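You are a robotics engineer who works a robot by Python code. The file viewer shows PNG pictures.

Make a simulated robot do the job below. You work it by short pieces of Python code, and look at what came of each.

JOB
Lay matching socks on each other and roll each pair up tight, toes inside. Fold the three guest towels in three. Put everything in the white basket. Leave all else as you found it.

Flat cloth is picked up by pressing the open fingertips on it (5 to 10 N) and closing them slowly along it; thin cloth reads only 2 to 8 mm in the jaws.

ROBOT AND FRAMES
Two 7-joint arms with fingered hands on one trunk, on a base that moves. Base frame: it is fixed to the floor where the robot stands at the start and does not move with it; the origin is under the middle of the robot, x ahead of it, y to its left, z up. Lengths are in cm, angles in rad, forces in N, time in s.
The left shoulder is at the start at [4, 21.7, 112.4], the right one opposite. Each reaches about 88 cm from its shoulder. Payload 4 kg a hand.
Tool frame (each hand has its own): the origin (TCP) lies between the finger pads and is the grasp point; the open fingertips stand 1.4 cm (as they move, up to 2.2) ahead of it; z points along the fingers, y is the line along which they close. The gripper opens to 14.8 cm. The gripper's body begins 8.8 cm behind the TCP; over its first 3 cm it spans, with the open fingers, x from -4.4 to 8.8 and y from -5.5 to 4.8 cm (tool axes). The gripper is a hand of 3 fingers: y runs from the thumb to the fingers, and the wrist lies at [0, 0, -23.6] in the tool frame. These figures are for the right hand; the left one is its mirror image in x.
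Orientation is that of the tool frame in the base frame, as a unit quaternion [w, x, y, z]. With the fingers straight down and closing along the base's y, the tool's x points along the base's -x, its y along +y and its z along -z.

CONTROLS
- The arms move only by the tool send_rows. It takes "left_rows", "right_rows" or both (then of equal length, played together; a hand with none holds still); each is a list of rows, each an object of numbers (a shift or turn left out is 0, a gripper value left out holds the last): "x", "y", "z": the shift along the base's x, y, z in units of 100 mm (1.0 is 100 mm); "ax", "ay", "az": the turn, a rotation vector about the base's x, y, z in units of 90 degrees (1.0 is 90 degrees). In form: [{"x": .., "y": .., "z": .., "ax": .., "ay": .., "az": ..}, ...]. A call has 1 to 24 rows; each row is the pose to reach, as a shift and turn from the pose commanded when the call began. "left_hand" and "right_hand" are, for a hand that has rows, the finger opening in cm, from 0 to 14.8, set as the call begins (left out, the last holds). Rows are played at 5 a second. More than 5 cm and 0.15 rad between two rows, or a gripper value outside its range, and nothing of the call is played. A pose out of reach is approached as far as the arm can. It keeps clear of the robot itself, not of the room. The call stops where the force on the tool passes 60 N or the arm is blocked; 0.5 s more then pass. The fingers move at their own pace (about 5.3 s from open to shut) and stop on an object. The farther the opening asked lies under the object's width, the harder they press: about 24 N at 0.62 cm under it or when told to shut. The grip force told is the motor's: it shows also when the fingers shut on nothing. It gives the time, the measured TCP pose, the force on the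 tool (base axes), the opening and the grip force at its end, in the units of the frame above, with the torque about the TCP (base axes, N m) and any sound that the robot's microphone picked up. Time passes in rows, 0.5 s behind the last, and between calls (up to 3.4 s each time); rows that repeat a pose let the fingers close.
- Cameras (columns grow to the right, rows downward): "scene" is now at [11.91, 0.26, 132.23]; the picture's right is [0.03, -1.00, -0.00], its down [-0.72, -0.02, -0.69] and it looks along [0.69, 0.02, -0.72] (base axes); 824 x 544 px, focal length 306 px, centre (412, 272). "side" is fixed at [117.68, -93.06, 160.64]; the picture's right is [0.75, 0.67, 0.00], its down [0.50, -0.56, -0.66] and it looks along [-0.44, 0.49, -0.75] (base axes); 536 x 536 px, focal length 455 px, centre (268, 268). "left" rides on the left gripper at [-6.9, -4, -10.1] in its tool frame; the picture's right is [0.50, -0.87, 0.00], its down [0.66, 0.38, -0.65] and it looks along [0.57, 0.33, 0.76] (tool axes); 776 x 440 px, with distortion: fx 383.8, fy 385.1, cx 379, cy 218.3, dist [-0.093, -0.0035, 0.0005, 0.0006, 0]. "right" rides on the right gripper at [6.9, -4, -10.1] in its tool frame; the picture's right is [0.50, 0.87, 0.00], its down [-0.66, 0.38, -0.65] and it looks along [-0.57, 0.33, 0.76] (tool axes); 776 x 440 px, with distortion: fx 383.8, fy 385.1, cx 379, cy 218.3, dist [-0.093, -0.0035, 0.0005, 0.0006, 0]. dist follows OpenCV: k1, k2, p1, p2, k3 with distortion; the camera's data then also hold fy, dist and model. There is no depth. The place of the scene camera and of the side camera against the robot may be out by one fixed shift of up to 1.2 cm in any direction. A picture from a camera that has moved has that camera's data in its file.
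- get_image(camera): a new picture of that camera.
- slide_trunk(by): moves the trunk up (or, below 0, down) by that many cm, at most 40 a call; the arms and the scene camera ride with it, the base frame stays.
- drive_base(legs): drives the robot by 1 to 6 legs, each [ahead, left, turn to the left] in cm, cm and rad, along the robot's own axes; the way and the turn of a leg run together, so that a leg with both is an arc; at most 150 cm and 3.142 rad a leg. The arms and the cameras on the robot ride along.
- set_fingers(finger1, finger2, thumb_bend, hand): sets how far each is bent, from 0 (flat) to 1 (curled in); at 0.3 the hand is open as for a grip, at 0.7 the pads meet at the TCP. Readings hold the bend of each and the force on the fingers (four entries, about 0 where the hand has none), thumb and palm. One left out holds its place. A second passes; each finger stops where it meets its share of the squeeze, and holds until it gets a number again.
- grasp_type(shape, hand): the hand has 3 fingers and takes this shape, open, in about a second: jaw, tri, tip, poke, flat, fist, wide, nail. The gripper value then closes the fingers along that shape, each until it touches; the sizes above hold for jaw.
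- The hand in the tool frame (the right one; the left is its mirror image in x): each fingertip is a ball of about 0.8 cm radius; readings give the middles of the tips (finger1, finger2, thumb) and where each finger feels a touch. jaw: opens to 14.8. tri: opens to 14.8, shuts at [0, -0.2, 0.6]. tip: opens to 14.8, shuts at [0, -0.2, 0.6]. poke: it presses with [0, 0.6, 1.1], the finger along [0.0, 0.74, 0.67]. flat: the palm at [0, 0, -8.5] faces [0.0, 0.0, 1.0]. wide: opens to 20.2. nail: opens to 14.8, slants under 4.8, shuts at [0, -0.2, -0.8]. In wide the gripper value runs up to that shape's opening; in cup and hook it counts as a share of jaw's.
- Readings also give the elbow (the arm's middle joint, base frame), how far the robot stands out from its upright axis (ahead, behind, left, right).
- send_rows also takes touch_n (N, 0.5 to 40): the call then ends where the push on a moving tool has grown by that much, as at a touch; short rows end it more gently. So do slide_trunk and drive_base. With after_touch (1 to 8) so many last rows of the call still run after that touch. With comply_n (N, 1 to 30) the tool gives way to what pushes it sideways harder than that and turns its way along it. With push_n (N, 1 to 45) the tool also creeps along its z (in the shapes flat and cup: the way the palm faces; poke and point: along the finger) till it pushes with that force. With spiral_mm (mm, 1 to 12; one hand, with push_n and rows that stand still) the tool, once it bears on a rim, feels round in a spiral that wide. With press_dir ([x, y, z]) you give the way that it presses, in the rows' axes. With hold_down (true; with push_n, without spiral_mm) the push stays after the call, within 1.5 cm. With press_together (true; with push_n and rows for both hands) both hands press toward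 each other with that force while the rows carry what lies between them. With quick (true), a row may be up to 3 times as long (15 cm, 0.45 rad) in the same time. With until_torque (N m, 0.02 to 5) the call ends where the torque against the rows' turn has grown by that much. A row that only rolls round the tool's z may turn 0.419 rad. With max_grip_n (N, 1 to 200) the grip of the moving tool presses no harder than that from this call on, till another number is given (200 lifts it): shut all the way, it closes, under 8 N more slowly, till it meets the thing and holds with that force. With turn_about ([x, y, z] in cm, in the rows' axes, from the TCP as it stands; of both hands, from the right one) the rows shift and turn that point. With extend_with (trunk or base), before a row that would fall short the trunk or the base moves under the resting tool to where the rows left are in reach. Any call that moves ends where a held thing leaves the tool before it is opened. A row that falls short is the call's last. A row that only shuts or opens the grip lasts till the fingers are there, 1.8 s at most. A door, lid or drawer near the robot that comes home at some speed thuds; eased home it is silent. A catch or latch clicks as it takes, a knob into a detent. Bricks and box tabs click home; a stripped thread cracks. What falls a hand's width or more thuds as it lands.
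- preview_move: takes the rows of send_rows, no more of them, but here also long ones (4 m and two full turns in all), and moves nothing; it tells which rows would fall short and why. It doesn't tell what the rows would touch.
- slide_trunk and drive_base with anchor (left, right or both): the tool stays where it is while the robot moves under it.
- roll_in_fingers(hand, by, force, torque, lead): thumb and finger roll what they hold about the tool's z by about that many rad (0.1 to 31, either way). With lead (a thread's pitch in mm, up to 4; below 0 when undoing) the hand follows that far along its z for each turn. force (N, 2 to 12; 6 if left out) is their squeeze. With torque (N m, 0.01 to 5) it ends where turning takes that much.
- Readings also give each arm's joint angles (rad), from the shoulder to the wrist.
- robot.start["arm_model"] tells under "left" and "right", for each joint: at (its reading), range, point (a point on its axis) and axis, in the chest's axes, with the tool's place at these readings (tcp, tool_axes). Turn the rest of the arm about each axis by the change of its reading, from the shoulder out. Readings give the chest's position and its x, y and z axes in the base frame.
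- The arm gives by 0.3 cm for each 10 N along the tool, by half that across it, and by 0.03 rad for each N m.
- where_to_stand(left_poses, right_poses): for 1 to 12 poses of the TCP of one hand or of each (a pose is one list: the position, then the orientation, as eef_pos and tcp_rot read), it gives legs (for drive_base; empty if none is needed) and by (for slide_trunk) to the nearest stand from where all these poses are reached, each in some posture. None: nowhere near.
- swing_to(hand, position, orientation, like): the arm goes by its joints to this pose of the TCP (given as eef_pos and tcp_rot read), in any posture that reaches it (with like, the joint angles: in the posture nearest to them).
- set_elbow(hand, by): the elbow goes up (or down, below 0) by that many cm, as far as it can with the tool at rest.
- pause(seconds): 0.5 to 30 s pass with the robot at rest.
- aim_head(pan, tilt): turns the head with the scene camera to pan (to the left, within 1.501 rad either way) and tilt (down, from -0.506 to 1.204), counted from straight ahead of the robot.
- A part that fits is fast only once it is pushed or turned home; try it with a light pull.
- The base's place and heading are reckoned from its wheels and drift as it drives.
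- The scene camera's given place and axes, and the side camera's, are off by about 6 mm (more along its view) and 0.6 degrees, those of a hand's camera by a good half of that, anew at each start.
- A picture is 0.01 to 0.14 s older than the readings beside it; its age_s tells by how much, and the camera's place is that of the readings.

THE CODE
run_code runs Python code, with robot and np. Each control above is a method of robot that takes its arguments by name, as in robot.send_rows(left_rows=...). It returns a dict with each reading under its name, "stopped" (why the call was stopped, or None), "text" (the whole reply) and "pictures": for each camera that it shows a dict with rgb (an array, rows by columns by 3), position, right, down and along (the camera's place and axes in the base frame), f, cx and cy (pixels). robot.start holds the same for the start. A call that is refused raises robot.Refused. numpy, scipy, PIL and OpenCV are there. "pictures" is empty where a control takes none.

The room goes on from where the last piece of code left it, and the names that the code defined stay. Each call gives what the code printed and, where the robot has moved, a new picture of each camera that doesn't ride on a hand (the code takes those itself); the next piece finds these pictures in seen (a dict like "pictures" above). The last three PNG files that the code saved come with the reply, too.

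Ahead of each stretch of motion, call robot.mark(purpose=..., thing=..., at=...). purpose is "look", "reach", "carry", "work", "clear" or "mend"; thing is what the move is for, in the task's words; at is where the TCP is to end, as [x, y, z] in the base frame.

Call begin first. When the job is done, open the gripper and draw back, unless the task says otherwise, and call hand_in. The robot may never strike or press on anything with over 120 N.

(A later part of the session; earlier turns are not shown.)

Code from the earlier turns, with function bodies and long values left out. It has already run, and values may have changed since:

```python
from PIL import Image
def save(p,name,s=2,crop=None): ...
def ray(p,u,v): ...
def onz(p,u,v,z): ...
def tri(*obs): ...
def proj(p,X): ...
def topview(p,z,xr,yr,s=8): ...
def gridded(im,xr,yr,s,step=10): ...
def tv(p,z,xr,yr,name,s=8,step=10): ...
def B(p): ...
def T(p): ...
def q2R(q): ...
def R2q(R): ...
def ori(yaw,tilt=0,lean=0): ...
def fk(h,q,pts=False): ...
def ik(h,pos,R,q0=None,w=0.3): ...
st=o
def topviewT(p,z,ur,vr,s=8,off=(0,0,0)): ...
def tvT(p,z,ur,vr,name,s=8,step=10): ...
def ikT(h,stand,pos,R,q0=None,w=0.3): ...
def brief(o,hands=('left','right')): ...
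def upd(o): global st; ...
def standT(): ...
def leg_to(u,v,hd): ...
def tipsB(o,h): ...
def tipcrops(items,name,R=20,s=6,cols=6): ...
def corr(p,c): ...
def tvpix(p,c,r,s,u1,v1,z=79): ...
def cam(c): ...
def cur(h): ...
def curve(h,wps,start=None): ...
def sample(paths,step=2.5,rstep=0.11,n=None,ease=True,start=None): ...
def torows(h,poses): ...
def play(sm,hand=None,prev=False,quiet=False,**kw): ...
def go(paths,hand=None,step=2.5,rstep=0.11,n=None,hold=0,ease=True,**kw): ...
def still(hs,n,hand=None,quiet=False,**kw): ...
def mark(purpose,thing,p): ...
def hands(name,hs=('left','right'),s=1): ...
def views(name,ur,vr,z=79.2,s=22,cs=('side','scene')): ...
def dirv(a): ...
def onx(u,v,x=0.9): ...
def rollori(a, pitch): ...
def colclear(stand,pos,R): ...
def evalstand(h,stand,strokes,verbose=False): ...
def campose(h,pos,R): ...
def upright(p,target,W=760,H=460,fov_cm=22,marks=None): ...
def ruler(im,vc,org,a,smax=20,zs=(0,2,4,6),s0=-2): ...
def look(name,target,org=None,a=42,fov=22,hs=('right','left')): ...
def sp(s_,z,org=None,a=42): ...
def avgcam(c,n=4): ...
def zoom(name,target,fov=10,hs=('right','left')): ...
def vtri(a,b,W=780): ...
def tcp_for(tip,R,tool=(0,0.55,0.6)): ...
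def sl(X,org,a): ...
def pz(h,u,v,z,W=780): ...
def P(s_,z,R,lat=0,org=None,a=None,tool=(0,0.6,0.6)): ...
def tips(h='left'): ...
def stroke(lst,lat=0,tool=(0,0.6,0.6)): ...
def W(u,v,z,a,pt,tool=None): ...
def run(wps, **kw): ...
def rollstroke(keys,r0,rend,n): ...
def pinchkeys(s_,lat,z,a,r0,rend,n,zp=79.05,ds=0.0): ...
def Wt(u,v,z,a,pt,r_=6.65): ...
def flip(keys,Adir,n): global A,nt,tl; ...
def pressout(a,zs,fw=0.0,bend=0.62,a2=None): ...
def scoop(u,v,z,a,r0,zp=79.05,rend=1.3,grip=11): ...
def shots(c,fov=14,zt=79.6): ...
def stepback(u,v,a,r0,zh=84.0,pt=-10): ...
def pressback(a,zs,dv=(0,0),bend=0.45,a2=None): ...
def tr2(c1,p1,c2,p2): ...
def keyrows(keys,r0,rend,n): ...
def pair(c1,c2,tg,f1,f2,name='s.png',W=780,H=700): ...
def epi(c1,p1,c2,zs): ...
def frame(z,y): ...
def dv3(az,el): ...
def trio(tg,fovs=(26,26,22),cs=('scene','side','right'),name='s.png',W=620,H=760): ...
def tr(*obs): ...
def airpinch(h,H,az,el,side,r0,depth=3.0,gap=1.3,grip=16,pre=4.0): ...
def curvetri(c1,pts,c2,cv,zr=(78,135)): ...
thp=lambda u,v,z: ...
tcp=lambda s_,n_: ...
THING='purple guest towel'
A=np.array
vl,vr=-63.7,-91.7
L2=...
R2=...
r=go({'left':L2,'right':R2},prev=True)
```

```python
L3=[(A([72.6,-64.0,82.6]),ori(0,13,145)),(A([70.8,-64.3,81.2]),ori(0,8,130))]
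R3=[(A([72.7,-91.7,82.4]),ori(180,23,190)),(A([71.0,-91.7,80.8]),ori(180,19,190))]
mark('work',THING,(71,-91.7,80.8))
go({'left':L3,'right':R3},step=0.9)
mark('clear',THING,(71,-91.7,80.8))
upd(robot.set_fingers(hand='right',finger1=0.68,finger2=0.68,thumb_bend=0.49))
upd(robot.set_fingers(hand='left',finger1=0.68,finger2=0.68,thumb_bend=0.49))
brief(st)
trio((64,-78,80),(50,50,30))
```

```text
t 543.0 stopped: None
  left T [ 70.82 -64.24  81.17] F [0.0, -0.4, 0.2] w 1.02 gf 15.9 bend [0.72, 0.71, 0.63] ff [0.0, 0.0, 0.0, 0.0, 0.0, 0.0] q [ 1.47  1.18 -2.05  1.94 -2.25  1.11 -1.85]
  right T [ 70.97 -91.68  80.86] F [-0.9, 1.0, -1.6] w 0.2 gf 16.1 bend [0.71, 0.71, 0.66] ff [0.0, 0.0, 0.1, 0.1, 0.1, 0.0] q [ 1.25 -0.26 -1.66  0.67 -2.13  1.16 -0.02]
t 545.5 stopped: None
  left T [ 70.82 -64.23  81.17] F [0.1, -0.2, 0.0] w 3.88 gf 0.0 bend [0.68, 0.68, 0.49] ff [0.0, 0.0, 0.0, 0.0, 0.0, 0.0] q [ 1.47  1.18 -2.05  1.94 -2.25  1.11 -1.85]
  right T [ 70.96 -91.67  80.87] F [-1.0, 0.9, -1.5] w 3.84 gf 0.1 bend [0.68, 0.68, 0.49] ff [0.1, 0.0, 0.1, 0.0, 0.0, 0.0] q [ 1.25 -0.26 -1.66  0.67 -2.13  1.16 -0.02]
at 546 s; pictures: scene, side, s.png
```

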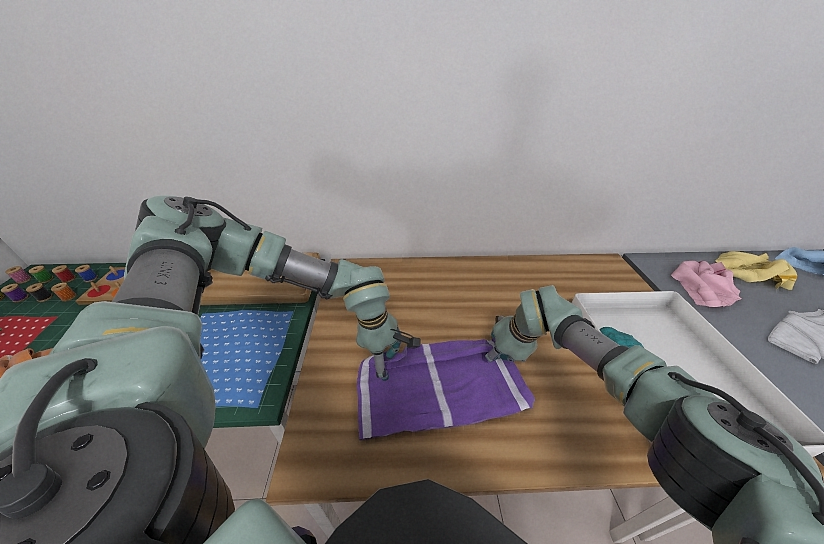

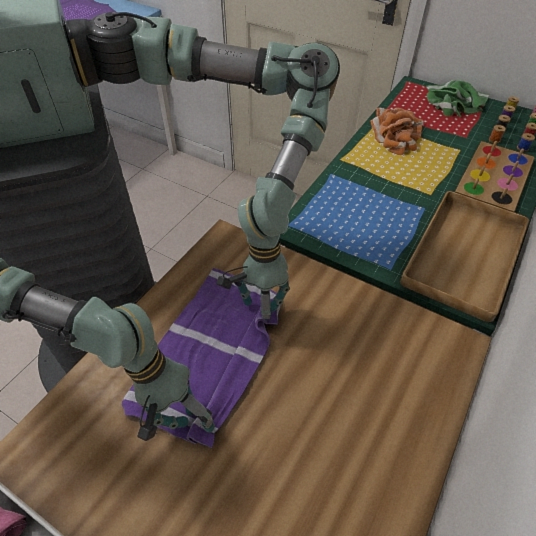

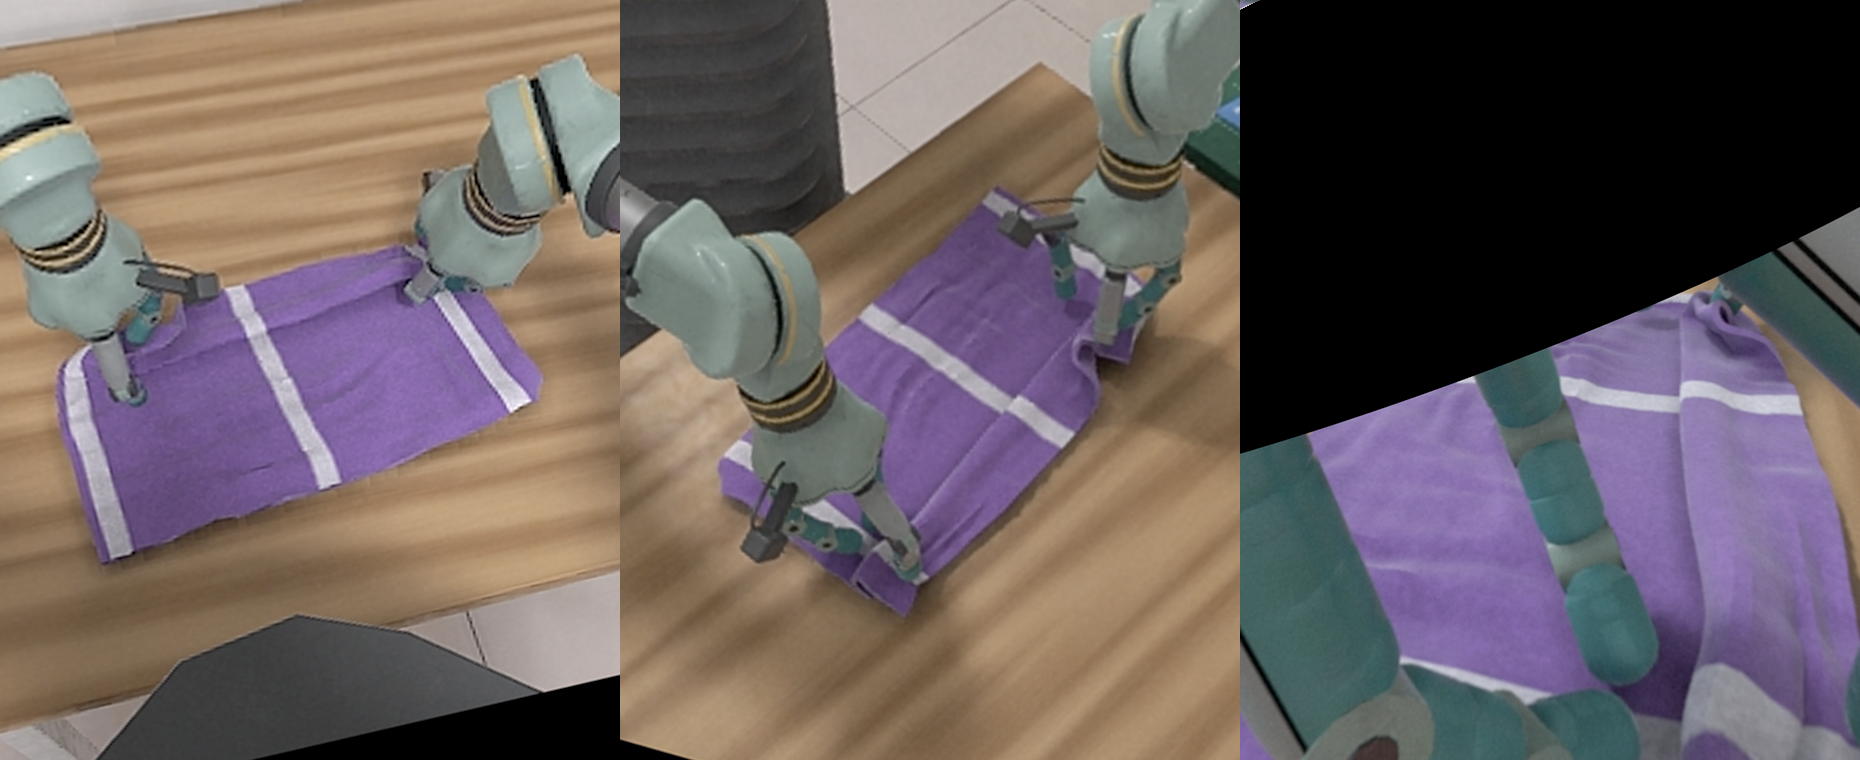

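```python
views('c.png',(46,84),(-102,-52),z=78.6,s=18)
print(T(tipsB(st,'left')).round(2)); print(T(tipsB(st,'right')).round(2))
zoom('z.png',(72,-78,79),fov=30)
```

```text
[[ 71.45 -65.31  80.72]
 [ 71.41 -63.35  80.52]
 [ 66.19 -64.35  80.1 ]]
[[ 70.56 -92.6   80.1 ]
 [ 70.53 -90.73  80.18]
 [ 75.55 -91.65  81.79]]
at 546 s; pictures: c.png, z.png
```

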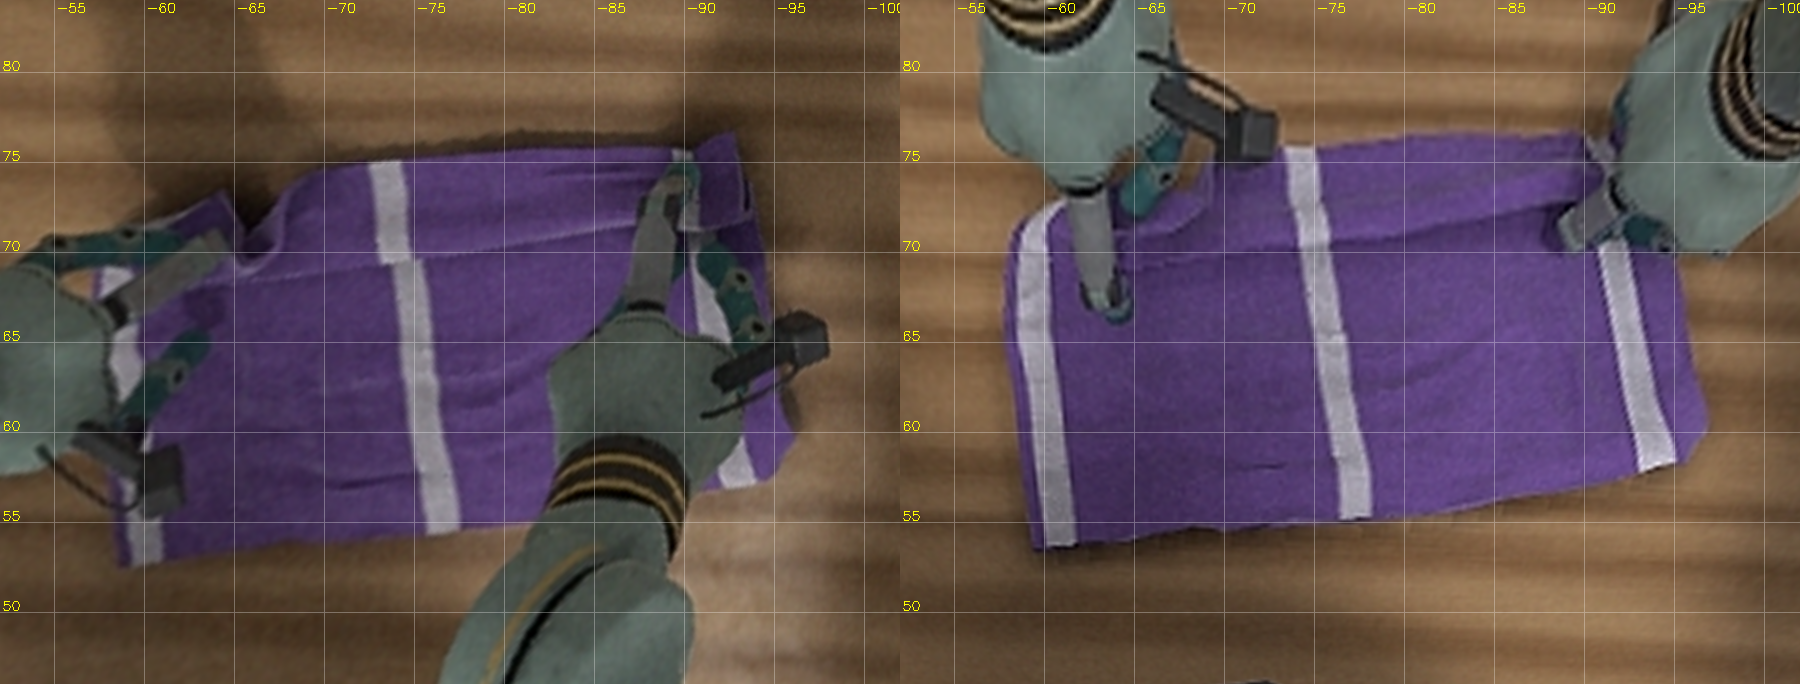

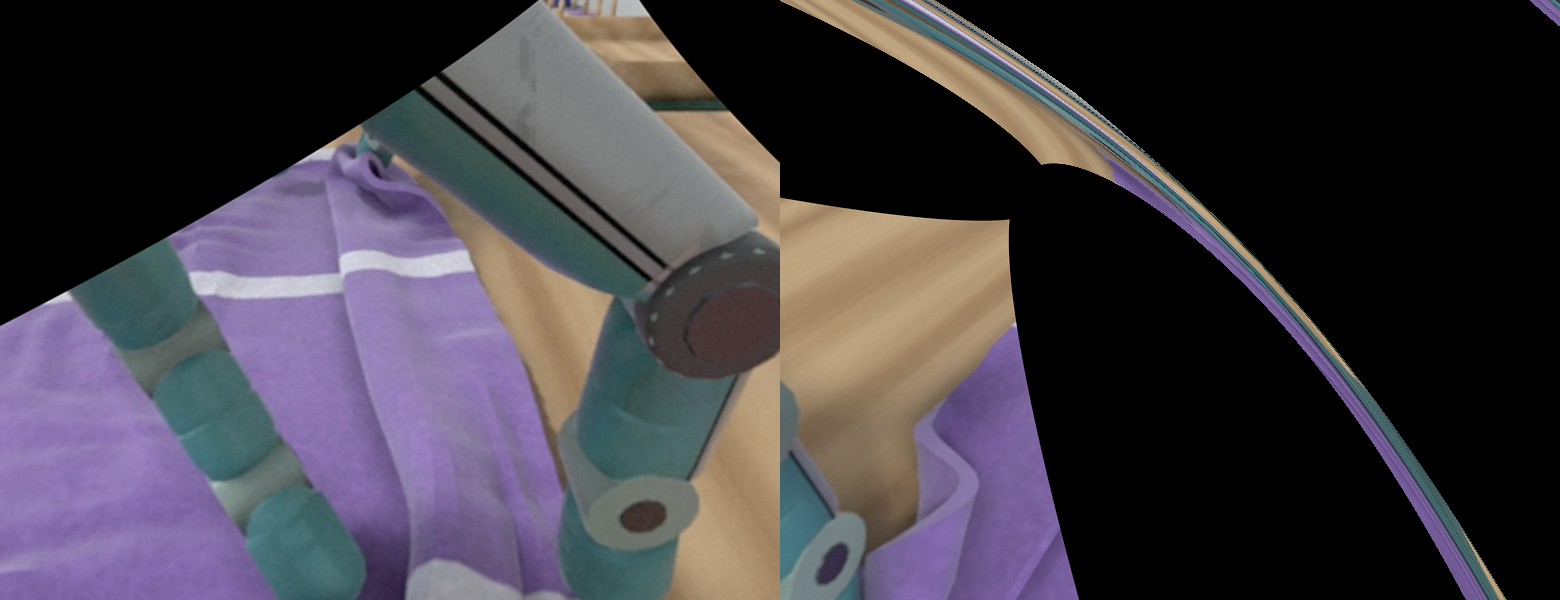

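```python
yw=97
eL=A([np.cos(np.radians(yw)),np.sin(np.radians(yw)),0]); eW=A([eL[1],-eL[0],0])
Rf=ori(yw,0,0)
nearp=A([56.0,-84.6,0])+3.2*eW+2.1*eL; farp=A([76.2,-82.1,0])-2.2*eW+2.1*eL
print(nearp,farp,np.linalg.norm(nearp-farp))
Lw=[(A([70.8,-64.4,85.]),ori(3,8,130)),(A([73,-69,89.]),ori(45,6,120)),(farp+[0,2,86.5],ori(yw,4,60))]
Rw=[(A([70.6,-91.7,84.6]),ori(178,19,190)),(A([65,-89.5,88.5]),ori(140,12,200)),(nearp+[0,-1.5,86.5],ori(yw,4,220))]
r=go({'left':Lw+[(farp+[0,0,79.8],Rf)],'right':Rw+[(nearp+[0,0,79.8],Rf)]},prev=True)
```

```text
[ 58.92022206 -82.12567118   0.        ] [ 73.76047285 -80.28376564   0.        ] 14.954118472380447
21 rows; every row is in reach
left fingertips at the last pose, as now bent (base frame): [[87.9, -64.7, 79.2], [86.0, -65.3, 79.2], [88.6, -70.1, 79.2]]
right fingertips at the last pose, as now bent (base frame): [[71.8, -69.7, 79.2], [73.7, -69.1, 79.2], [74.3, -74.4, 79.2]]
at 546 s; pictures: scene, side
```

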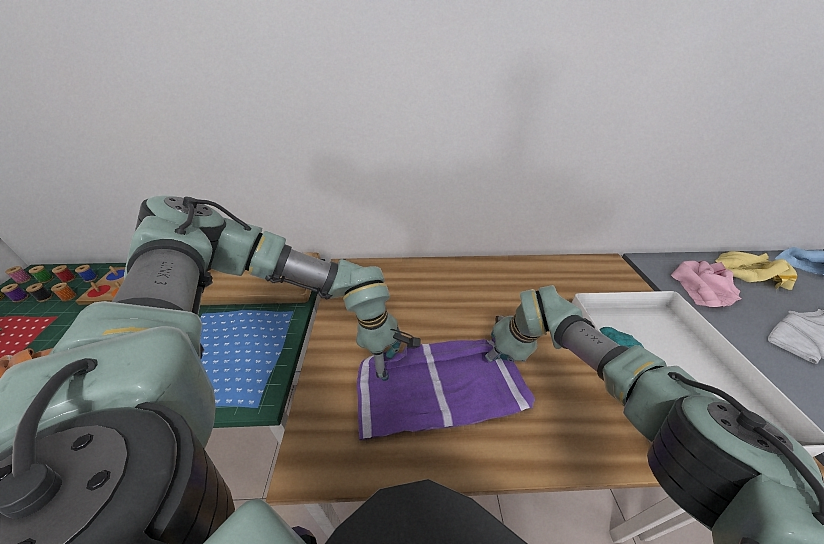

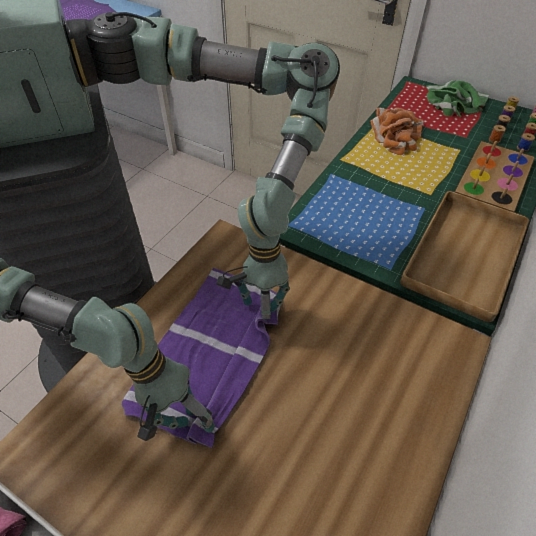

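```python
mark('reach',THING,nearp+[0,0,80])
go({'left':Lw,'right':Rw},step=2.0,rstep=0.12)
views('c.png',(46,84),(-102,-52),z=78.6,s=18)
Image.fromarray(np.hstack([tvT(avgcam(c),78.6,(46,84),(-102,-52),None,18,5) for c in ('left','right')])).save('d.png')
```

```text
t 550.7 stopped: None
  left T [ 73.77 -78.36  86.54] F [-0.3, -0.1, 0.2] w 3.91 gf 0.1 bend [0.68, 0.68, 0.49] ff [0.0, 0.1, 0.0, 0.0, 0.0, 0.1] q [ 1.44  0.83 -1.74  1.54 -2.05  1.48 -0.46]
  right T [ 58.91 -83.67  86.48] F [-0.6, -0.5, -0.6] w 3.84 gf 0.1 bend [0.68, 0.68, 0.49] ff [0.0, 0.0, 0.1, 0.0, 0.1, 0.0] q [ 1.3  -0.15 -1.59  1.29 -2.39  1.75  1.68]
at 551 s; pictures: scene, side, c.png, d.png
```

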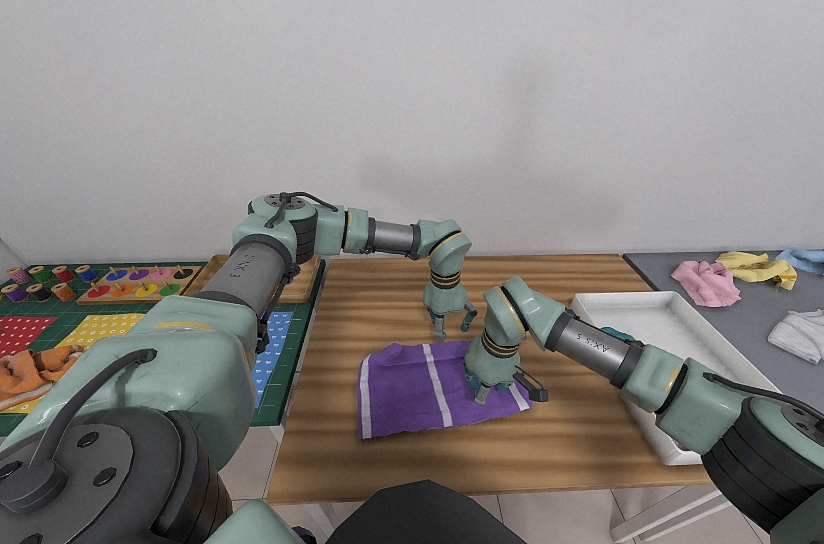

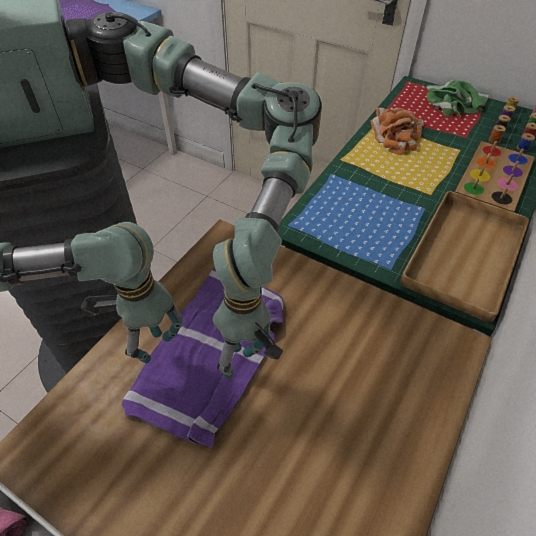

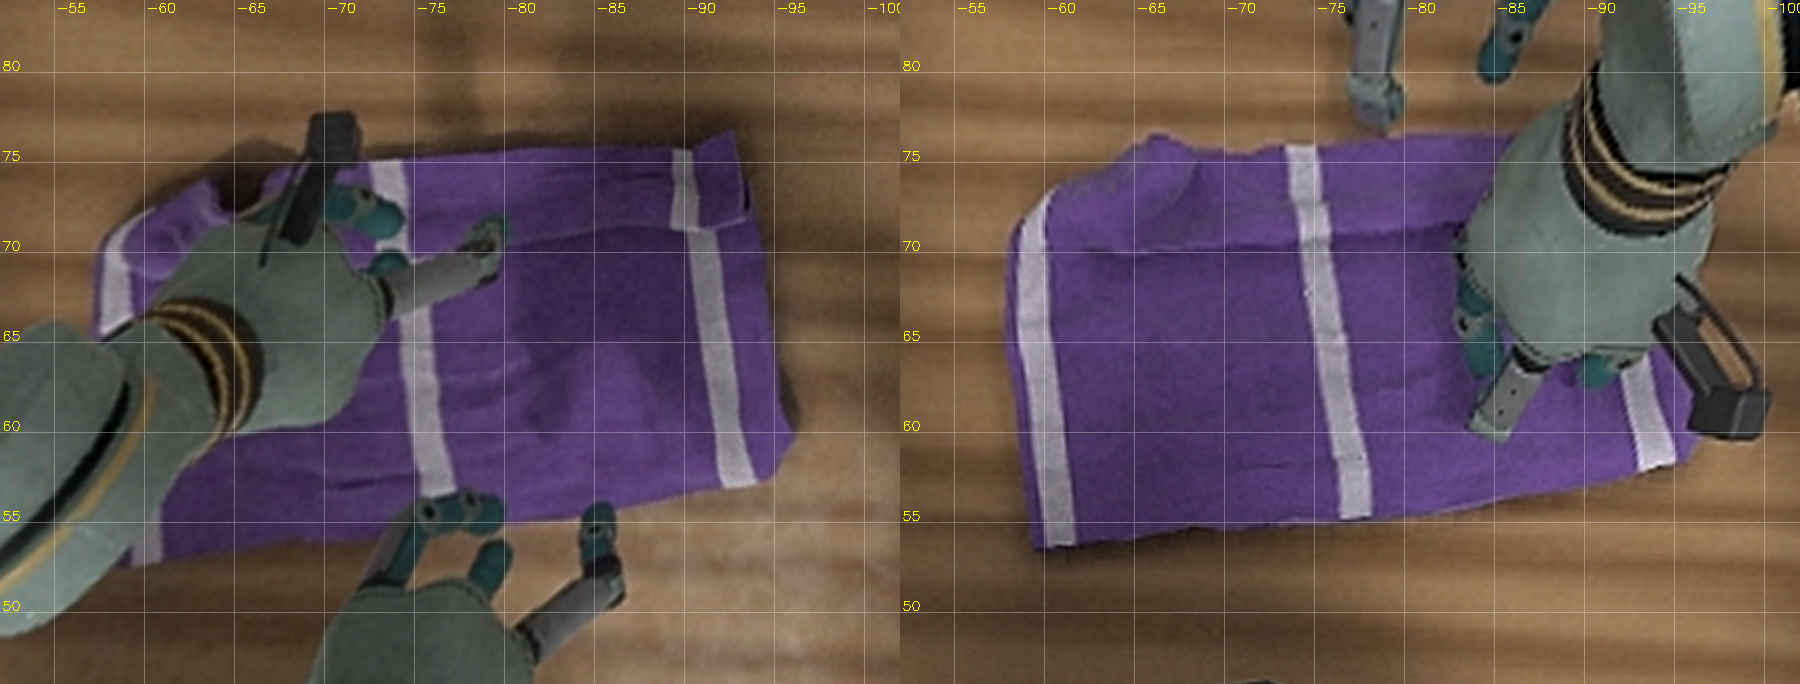

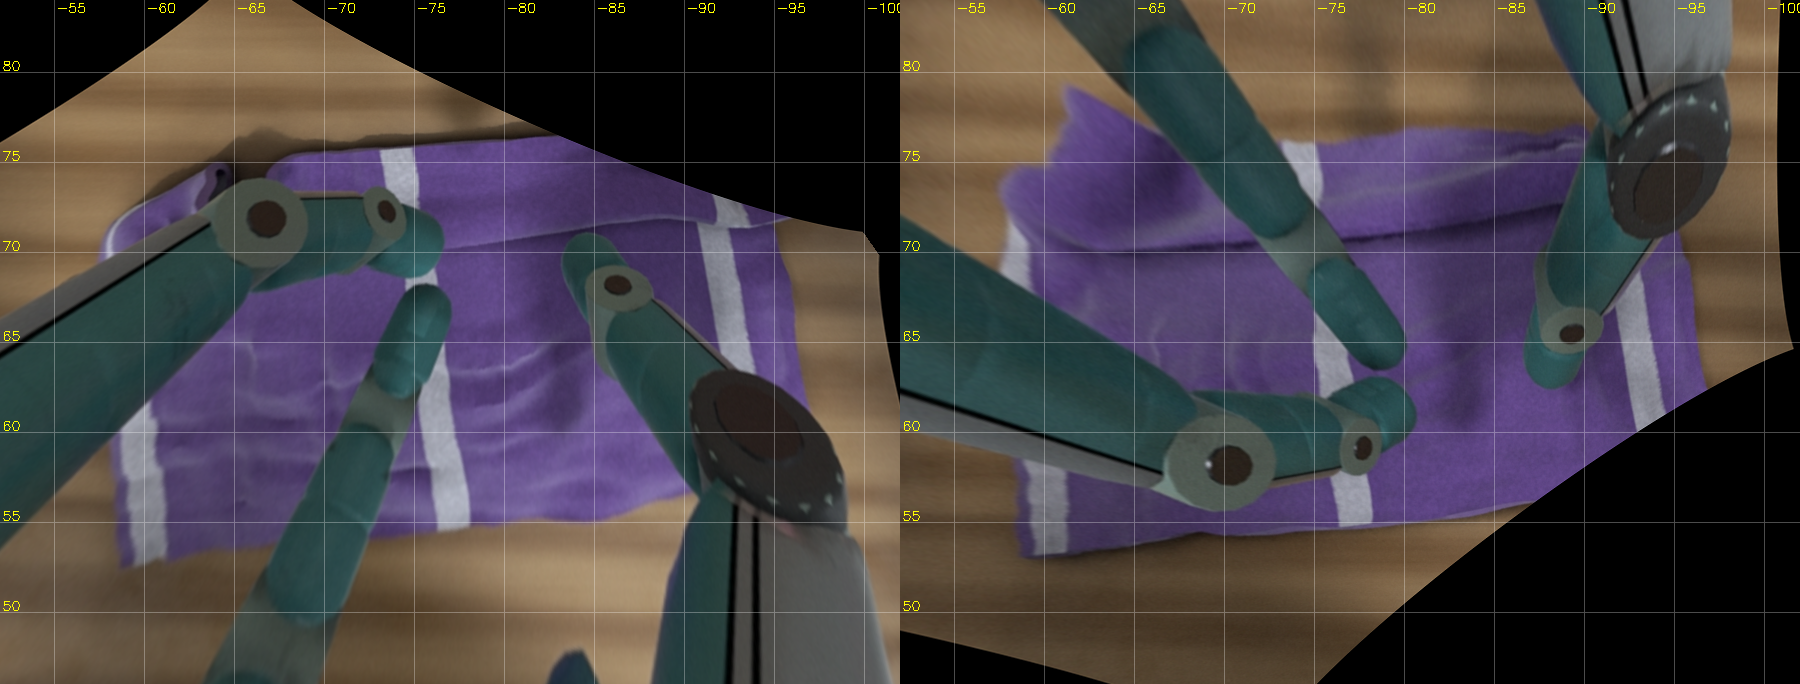

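```python
yw=98.3
eL=A([np.cos(np.radians(yw)),np.sin(np.radians(yw)),0]); eW=A([eL[1],-eL[0],0])
Rf=ori(yw,0,0)
nearp=A([57.8,-83.3,0]); farp=A([74.5,-80.5,0])
mark('reach',THING,nearp+[0,0,80])
go({'left':[(farp+[0,0.3,82],Rf),(farp+[0,0,80.15],Rf)],'right':[(nearp+[0,0,82],Rf),(nearp+[0,0,79.85],Rf)]},step=1.0)
mark('work',THING,farp+3.3*eW+[0,0,80])
pl=cur('left')[0];pr=cur('right')[0]
go({'left':[(pl+3.3*eW,Rf)],'right':[(pr,Rf)]},step=0.5,push_n=3)
views('c.png',(46,84),(-102,-52),z=78.6,s=18)
Image.fromarray(np.hstack([tvT(avgcam(c),78.6,(46,84),(-102,-52),None,18,5) for c in ('left','right')])).save('d.png')
```

```text
t 553.0 stopped: None
  left T [ 74.47 -80.51  80.11] F [-0.6, 0.1, 0.3] w 3.91 gf 0.1 bend [0.68, 0.68, 0.49] ff [0.1, 0.1, 0.0, 0.0, 0.0, 0.1] q [ 1.33  0.69 -1.76  1.36 -2.09  1.41 -0.43]
  right T [ 57.83 -83.2   79.85] F [-0.3, -0.9, 1.5] w 3.84 gf 0.0 bend [0.68, 0.68, 0.49] ff [0.0, 0.0, 0.0, 0.0, 0.0, 0.2] q [ 1.2  -0.2  -1.67  1.17 -2.42  1.68  1.64]
t 555.2 stopped: None
  left T [ 77.75 -80.    79.8 ] F [-2.1, -0.9, 2.2] w 3.88 gf 0.1 bend [0.69, 0.68, 0.49] ff [0.1, 0.0, 0.1, 0.0, 0.1, 0.1] q [ 1.33  0.66 -1.76  1.19 -2.04  1.4  -0.57]
  right T [ 57.78 -83.19  79.78] F [-0.2, -0.9, 2.8] w 3.84 gf 0.0 bend [0.68, 0.68, 0.49] ff [0.0, 0.1, 0.0, 0.1, 0.0, 0.0] q [ 1.2  -0.21 -1.67  1.17 -2.42  1.68  1.64]
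at 555 s; pictures: scene, side, c.png, d.png
```

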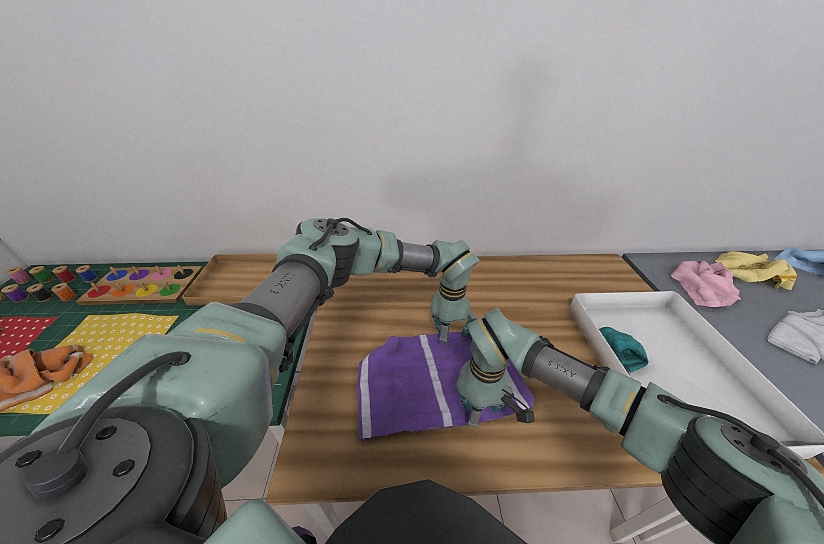

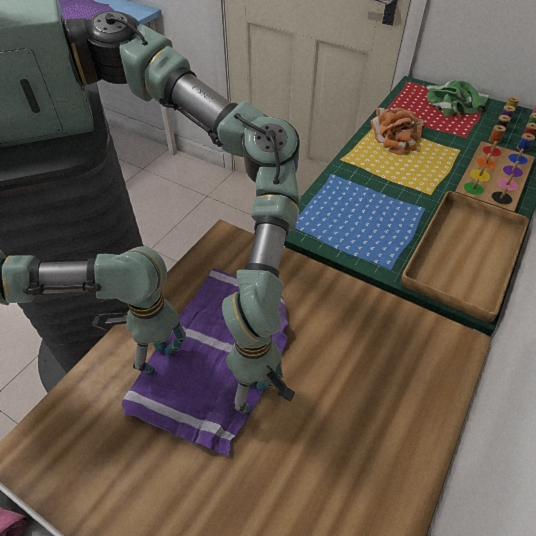

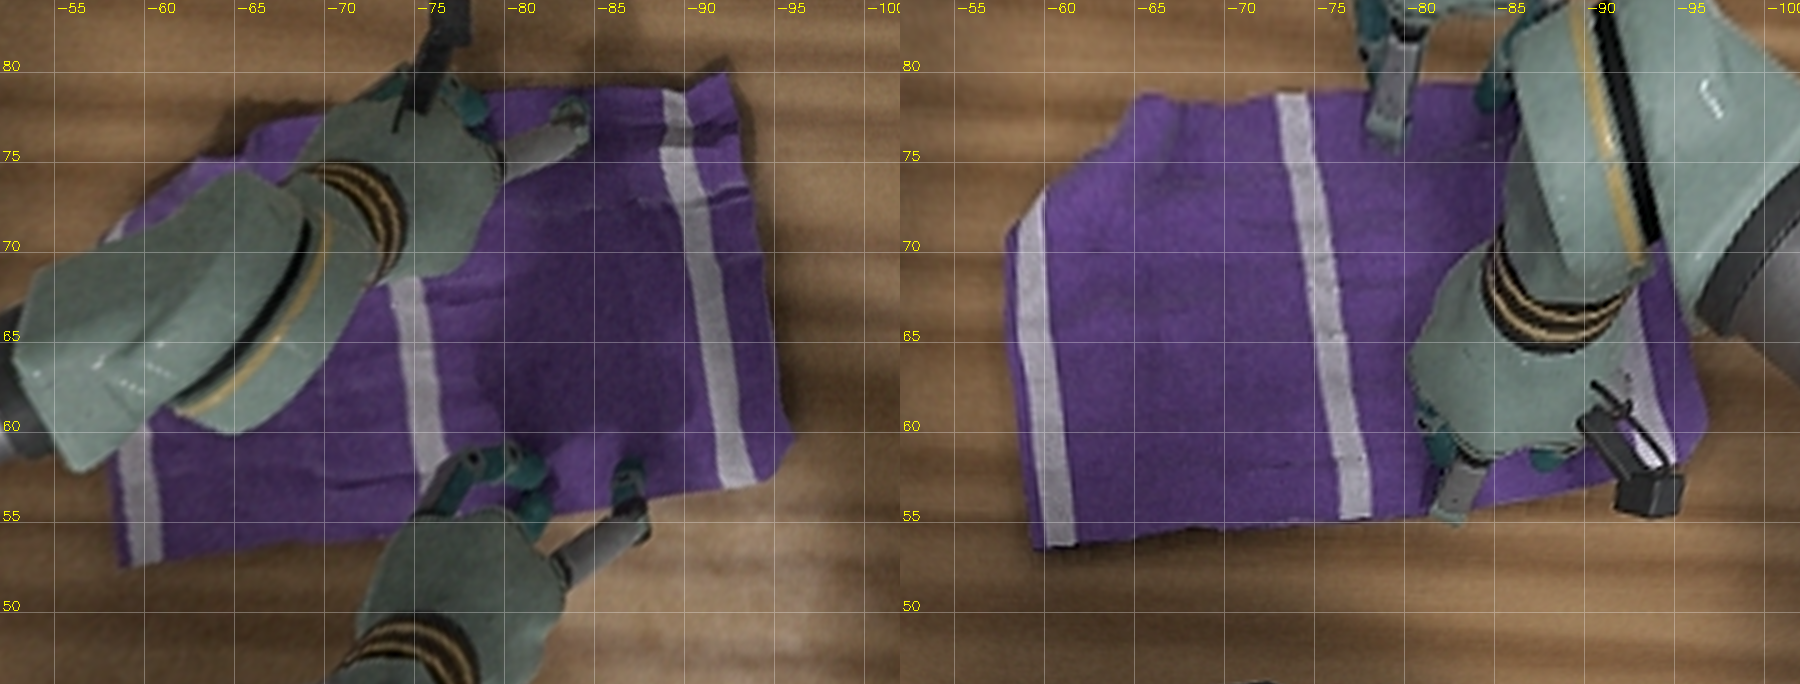

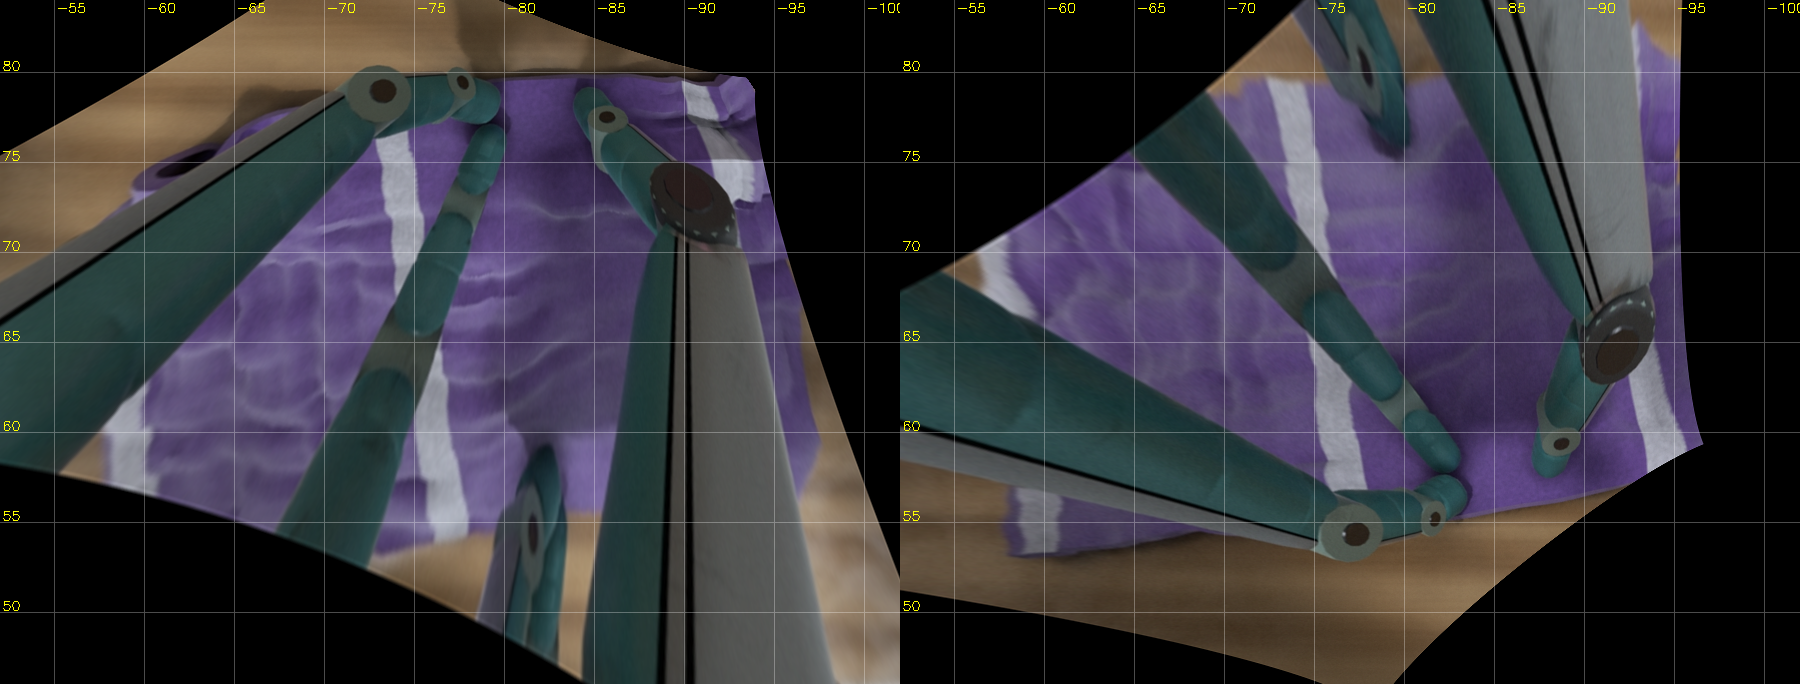

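```python
mark('work',THING,cur('right')[0])
still(('left','right'),14,hand={'left':0,'right':0},push_n=7,max_grip_n=16)
print(T(tipsB(st,'left')).round(2)); print(T(tipsB(st,'right')).round(2))
trio((68,-84,79),(36,36,30))
save(avgcam('left'),'a.png',1.5)
```

```text
t 558.3 stopped: None
  left T [ 77.76 -80.05  79.69] F [-0.5, -1.1, 5.8] w 1.22 gf 15.9 bend [0.71, 0.72, 0.62] ff [0.0, 0.1, 0.0, 0.1, 0.1, 0.0] q [ 1.32  0.66 -1.76  1.19 -2.04  1.4  -0.57]
  right T [ 57.79 -83.2   79.76] F [-1.1, -0.3, 7.0] w 0.68 gf 16.0 bend [0.7, 0.72, 0.64] ff [0.1, 0.0, 0.0, 0.0, 0.0, 0.0] q [ 1.19 -0.21 -1.67  1.16 -2.41  1.68  1.64]
[[ 78.39 -79.94  78.98]
 [ 77.43 -80.18  79.19]
 [ 78.06 -81.96  79.3 ]]
[[ 57.01 -83.17  79.12]
 [ 57.99 -83.27  79.1 ]
 [ 58.07 -85.02  79.26]]
at 558 s; pictures: scene, side, s.png, a.png
```

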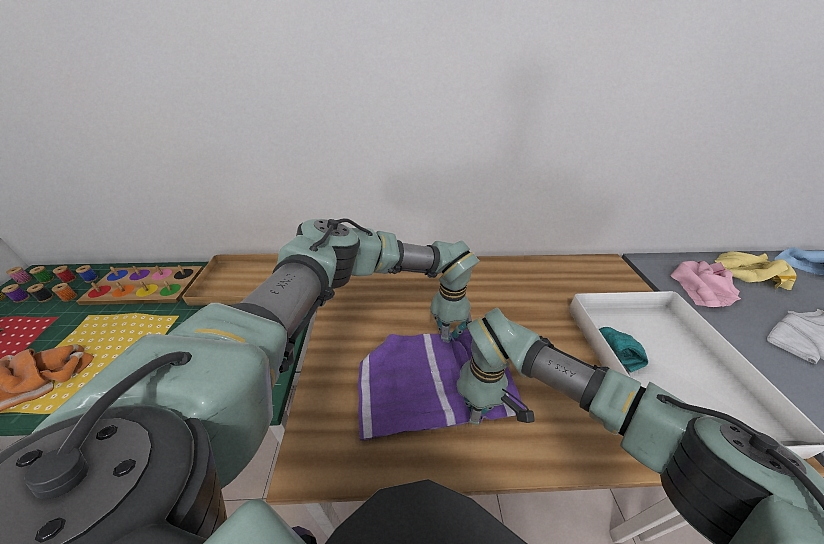

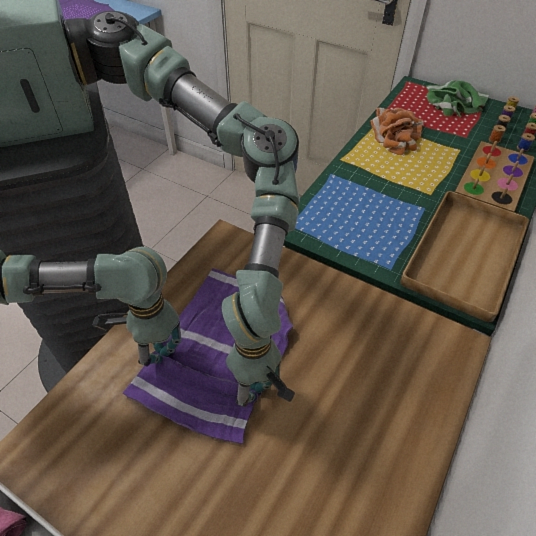

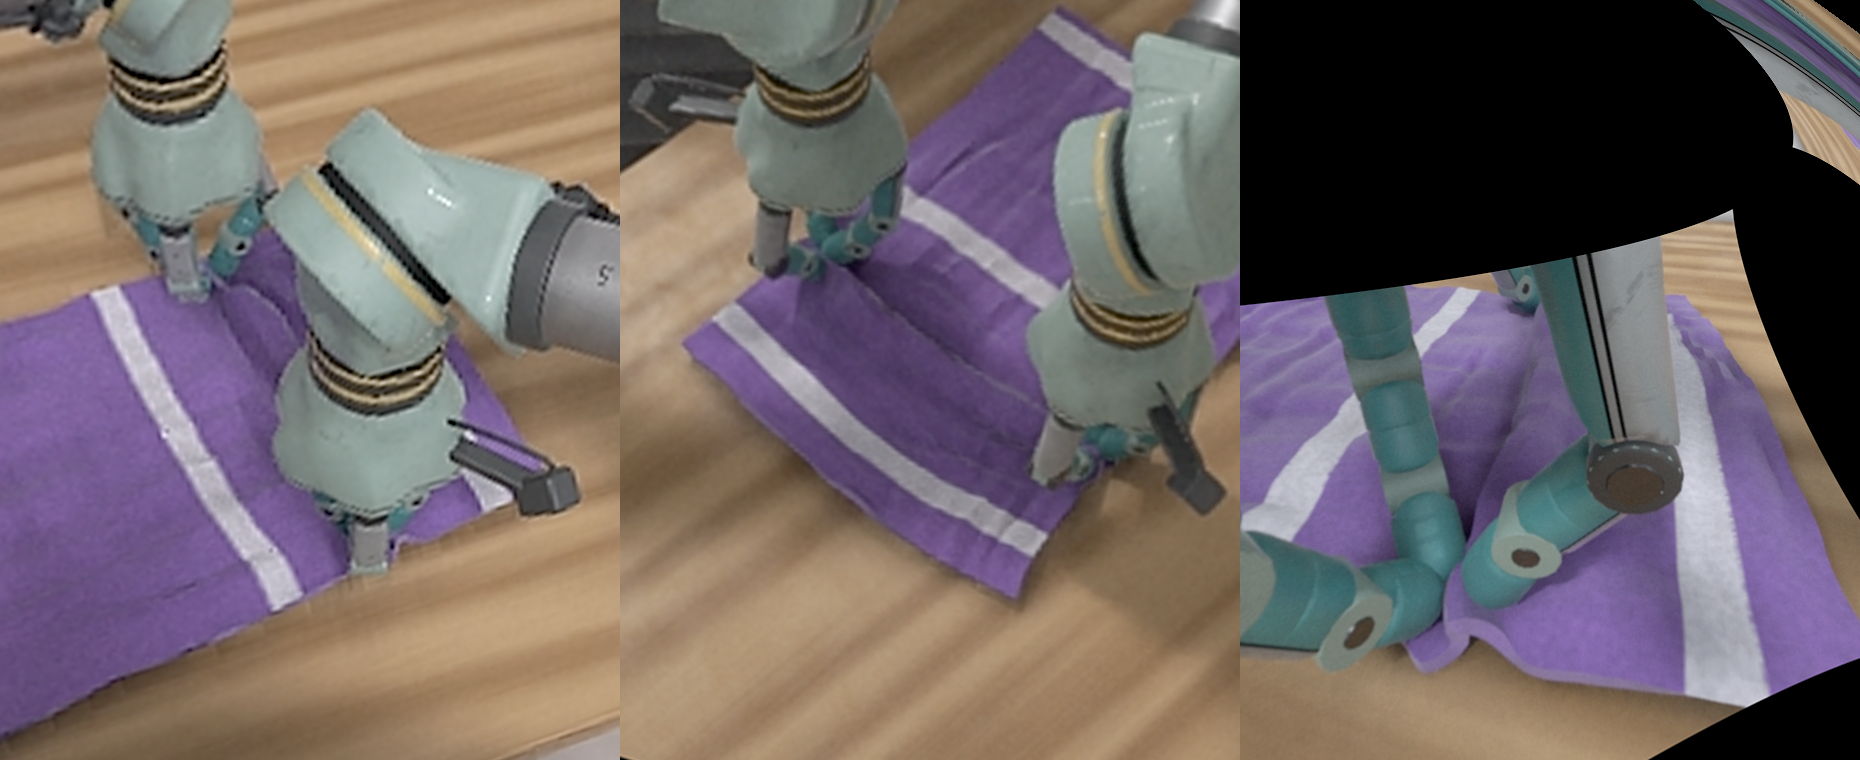

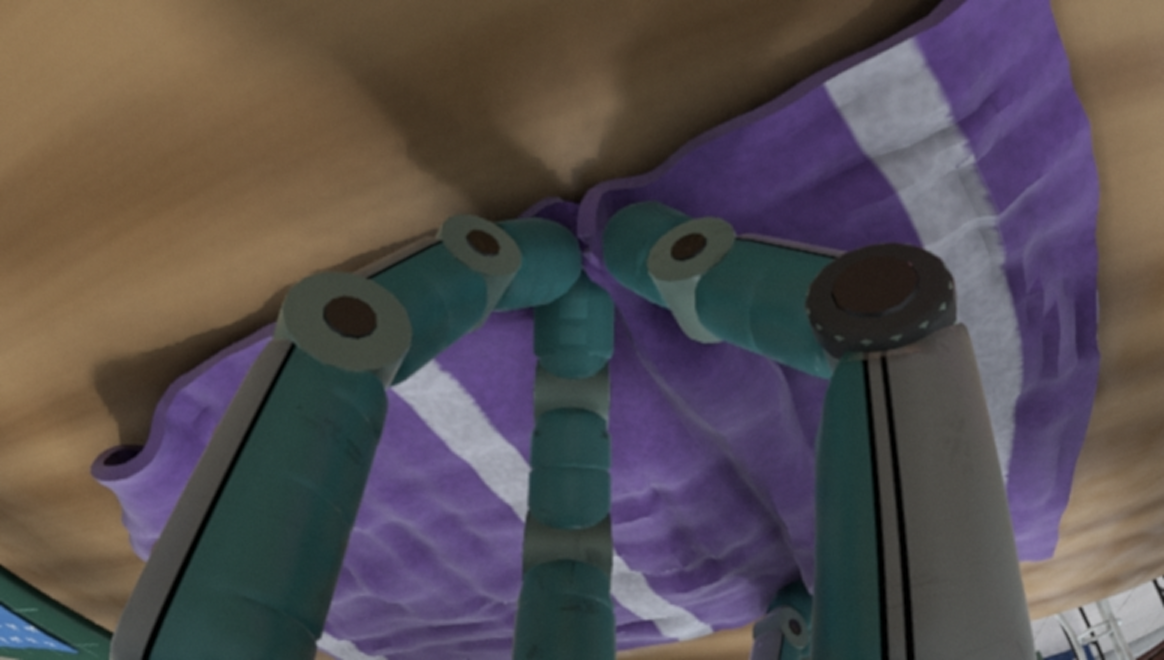

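```python
R90=ori(90,0,0)
pl=cur('left')[0];pr=cur('right')[0];print(np.linalg.norm(pl-pr))
Lw=[(A([77.7,-80.3,86.]),ori(97,0,0)),(A([77.0,-83,100.]),ori(93,0,0)),(A([76.4,-86,113.]),R90)]
Rw=[(A([57.6,-83.0,86.]),ori(97,0,0)),(A([56.7,-84.1,100.]),ori(93,0,0)),(A([56.0,-86,113.]),R90)]
r=go({'left':Lw,'right':Rw},prev=True)
if 'every row is in reach' in r['text']:
    mark('work',THING,Rw[-1][0])
    go({'left':Lw,'right':Rw},step=2.0)
    trio((66,-85,100),(44,44,40))
```

```text
20.21339654783431
16 rows; every row is in reach
left fingertips at the last pose, as now bent (base frame): [[91.4, -70.5, 112.1], [90.4, -70.8, 112.2], [91.1, -72.5, 112.3]]
right fingertips at the last pose, as now bent (base frame): [[70.0, -74.4, 112.1], [71.0, -74.5, 112.1], [71.1, -76.2, 112.2]]
t 562.6 stopped: None
  left T [ 76.49 -85.99 112.68] F [-0.6, -0.1, -0.6] w 1.22 gf 15.6 bend [0.71, 0.72, 0.62] ff [0.0, 0.1, 0.1, 0.0, 0.0, 0.0] q [ 1.96  0.53 -1.85  1.14 -1.91  2.01 -0.97]
  right T [ 56.07 -86.02 112.68] F [-0.9, -0.8, -0.3] w 0.65 gf 16.5 bend [0.7, 0.72, 0.64] ff [0.0, 0.0, 0.0, 0.0, 0.1, 0.0] q [ 1.82 -0.1  -1.42  1.35 -2.11  2.17  1.62]
at 563 s; pictures: scene, side, s.png
```

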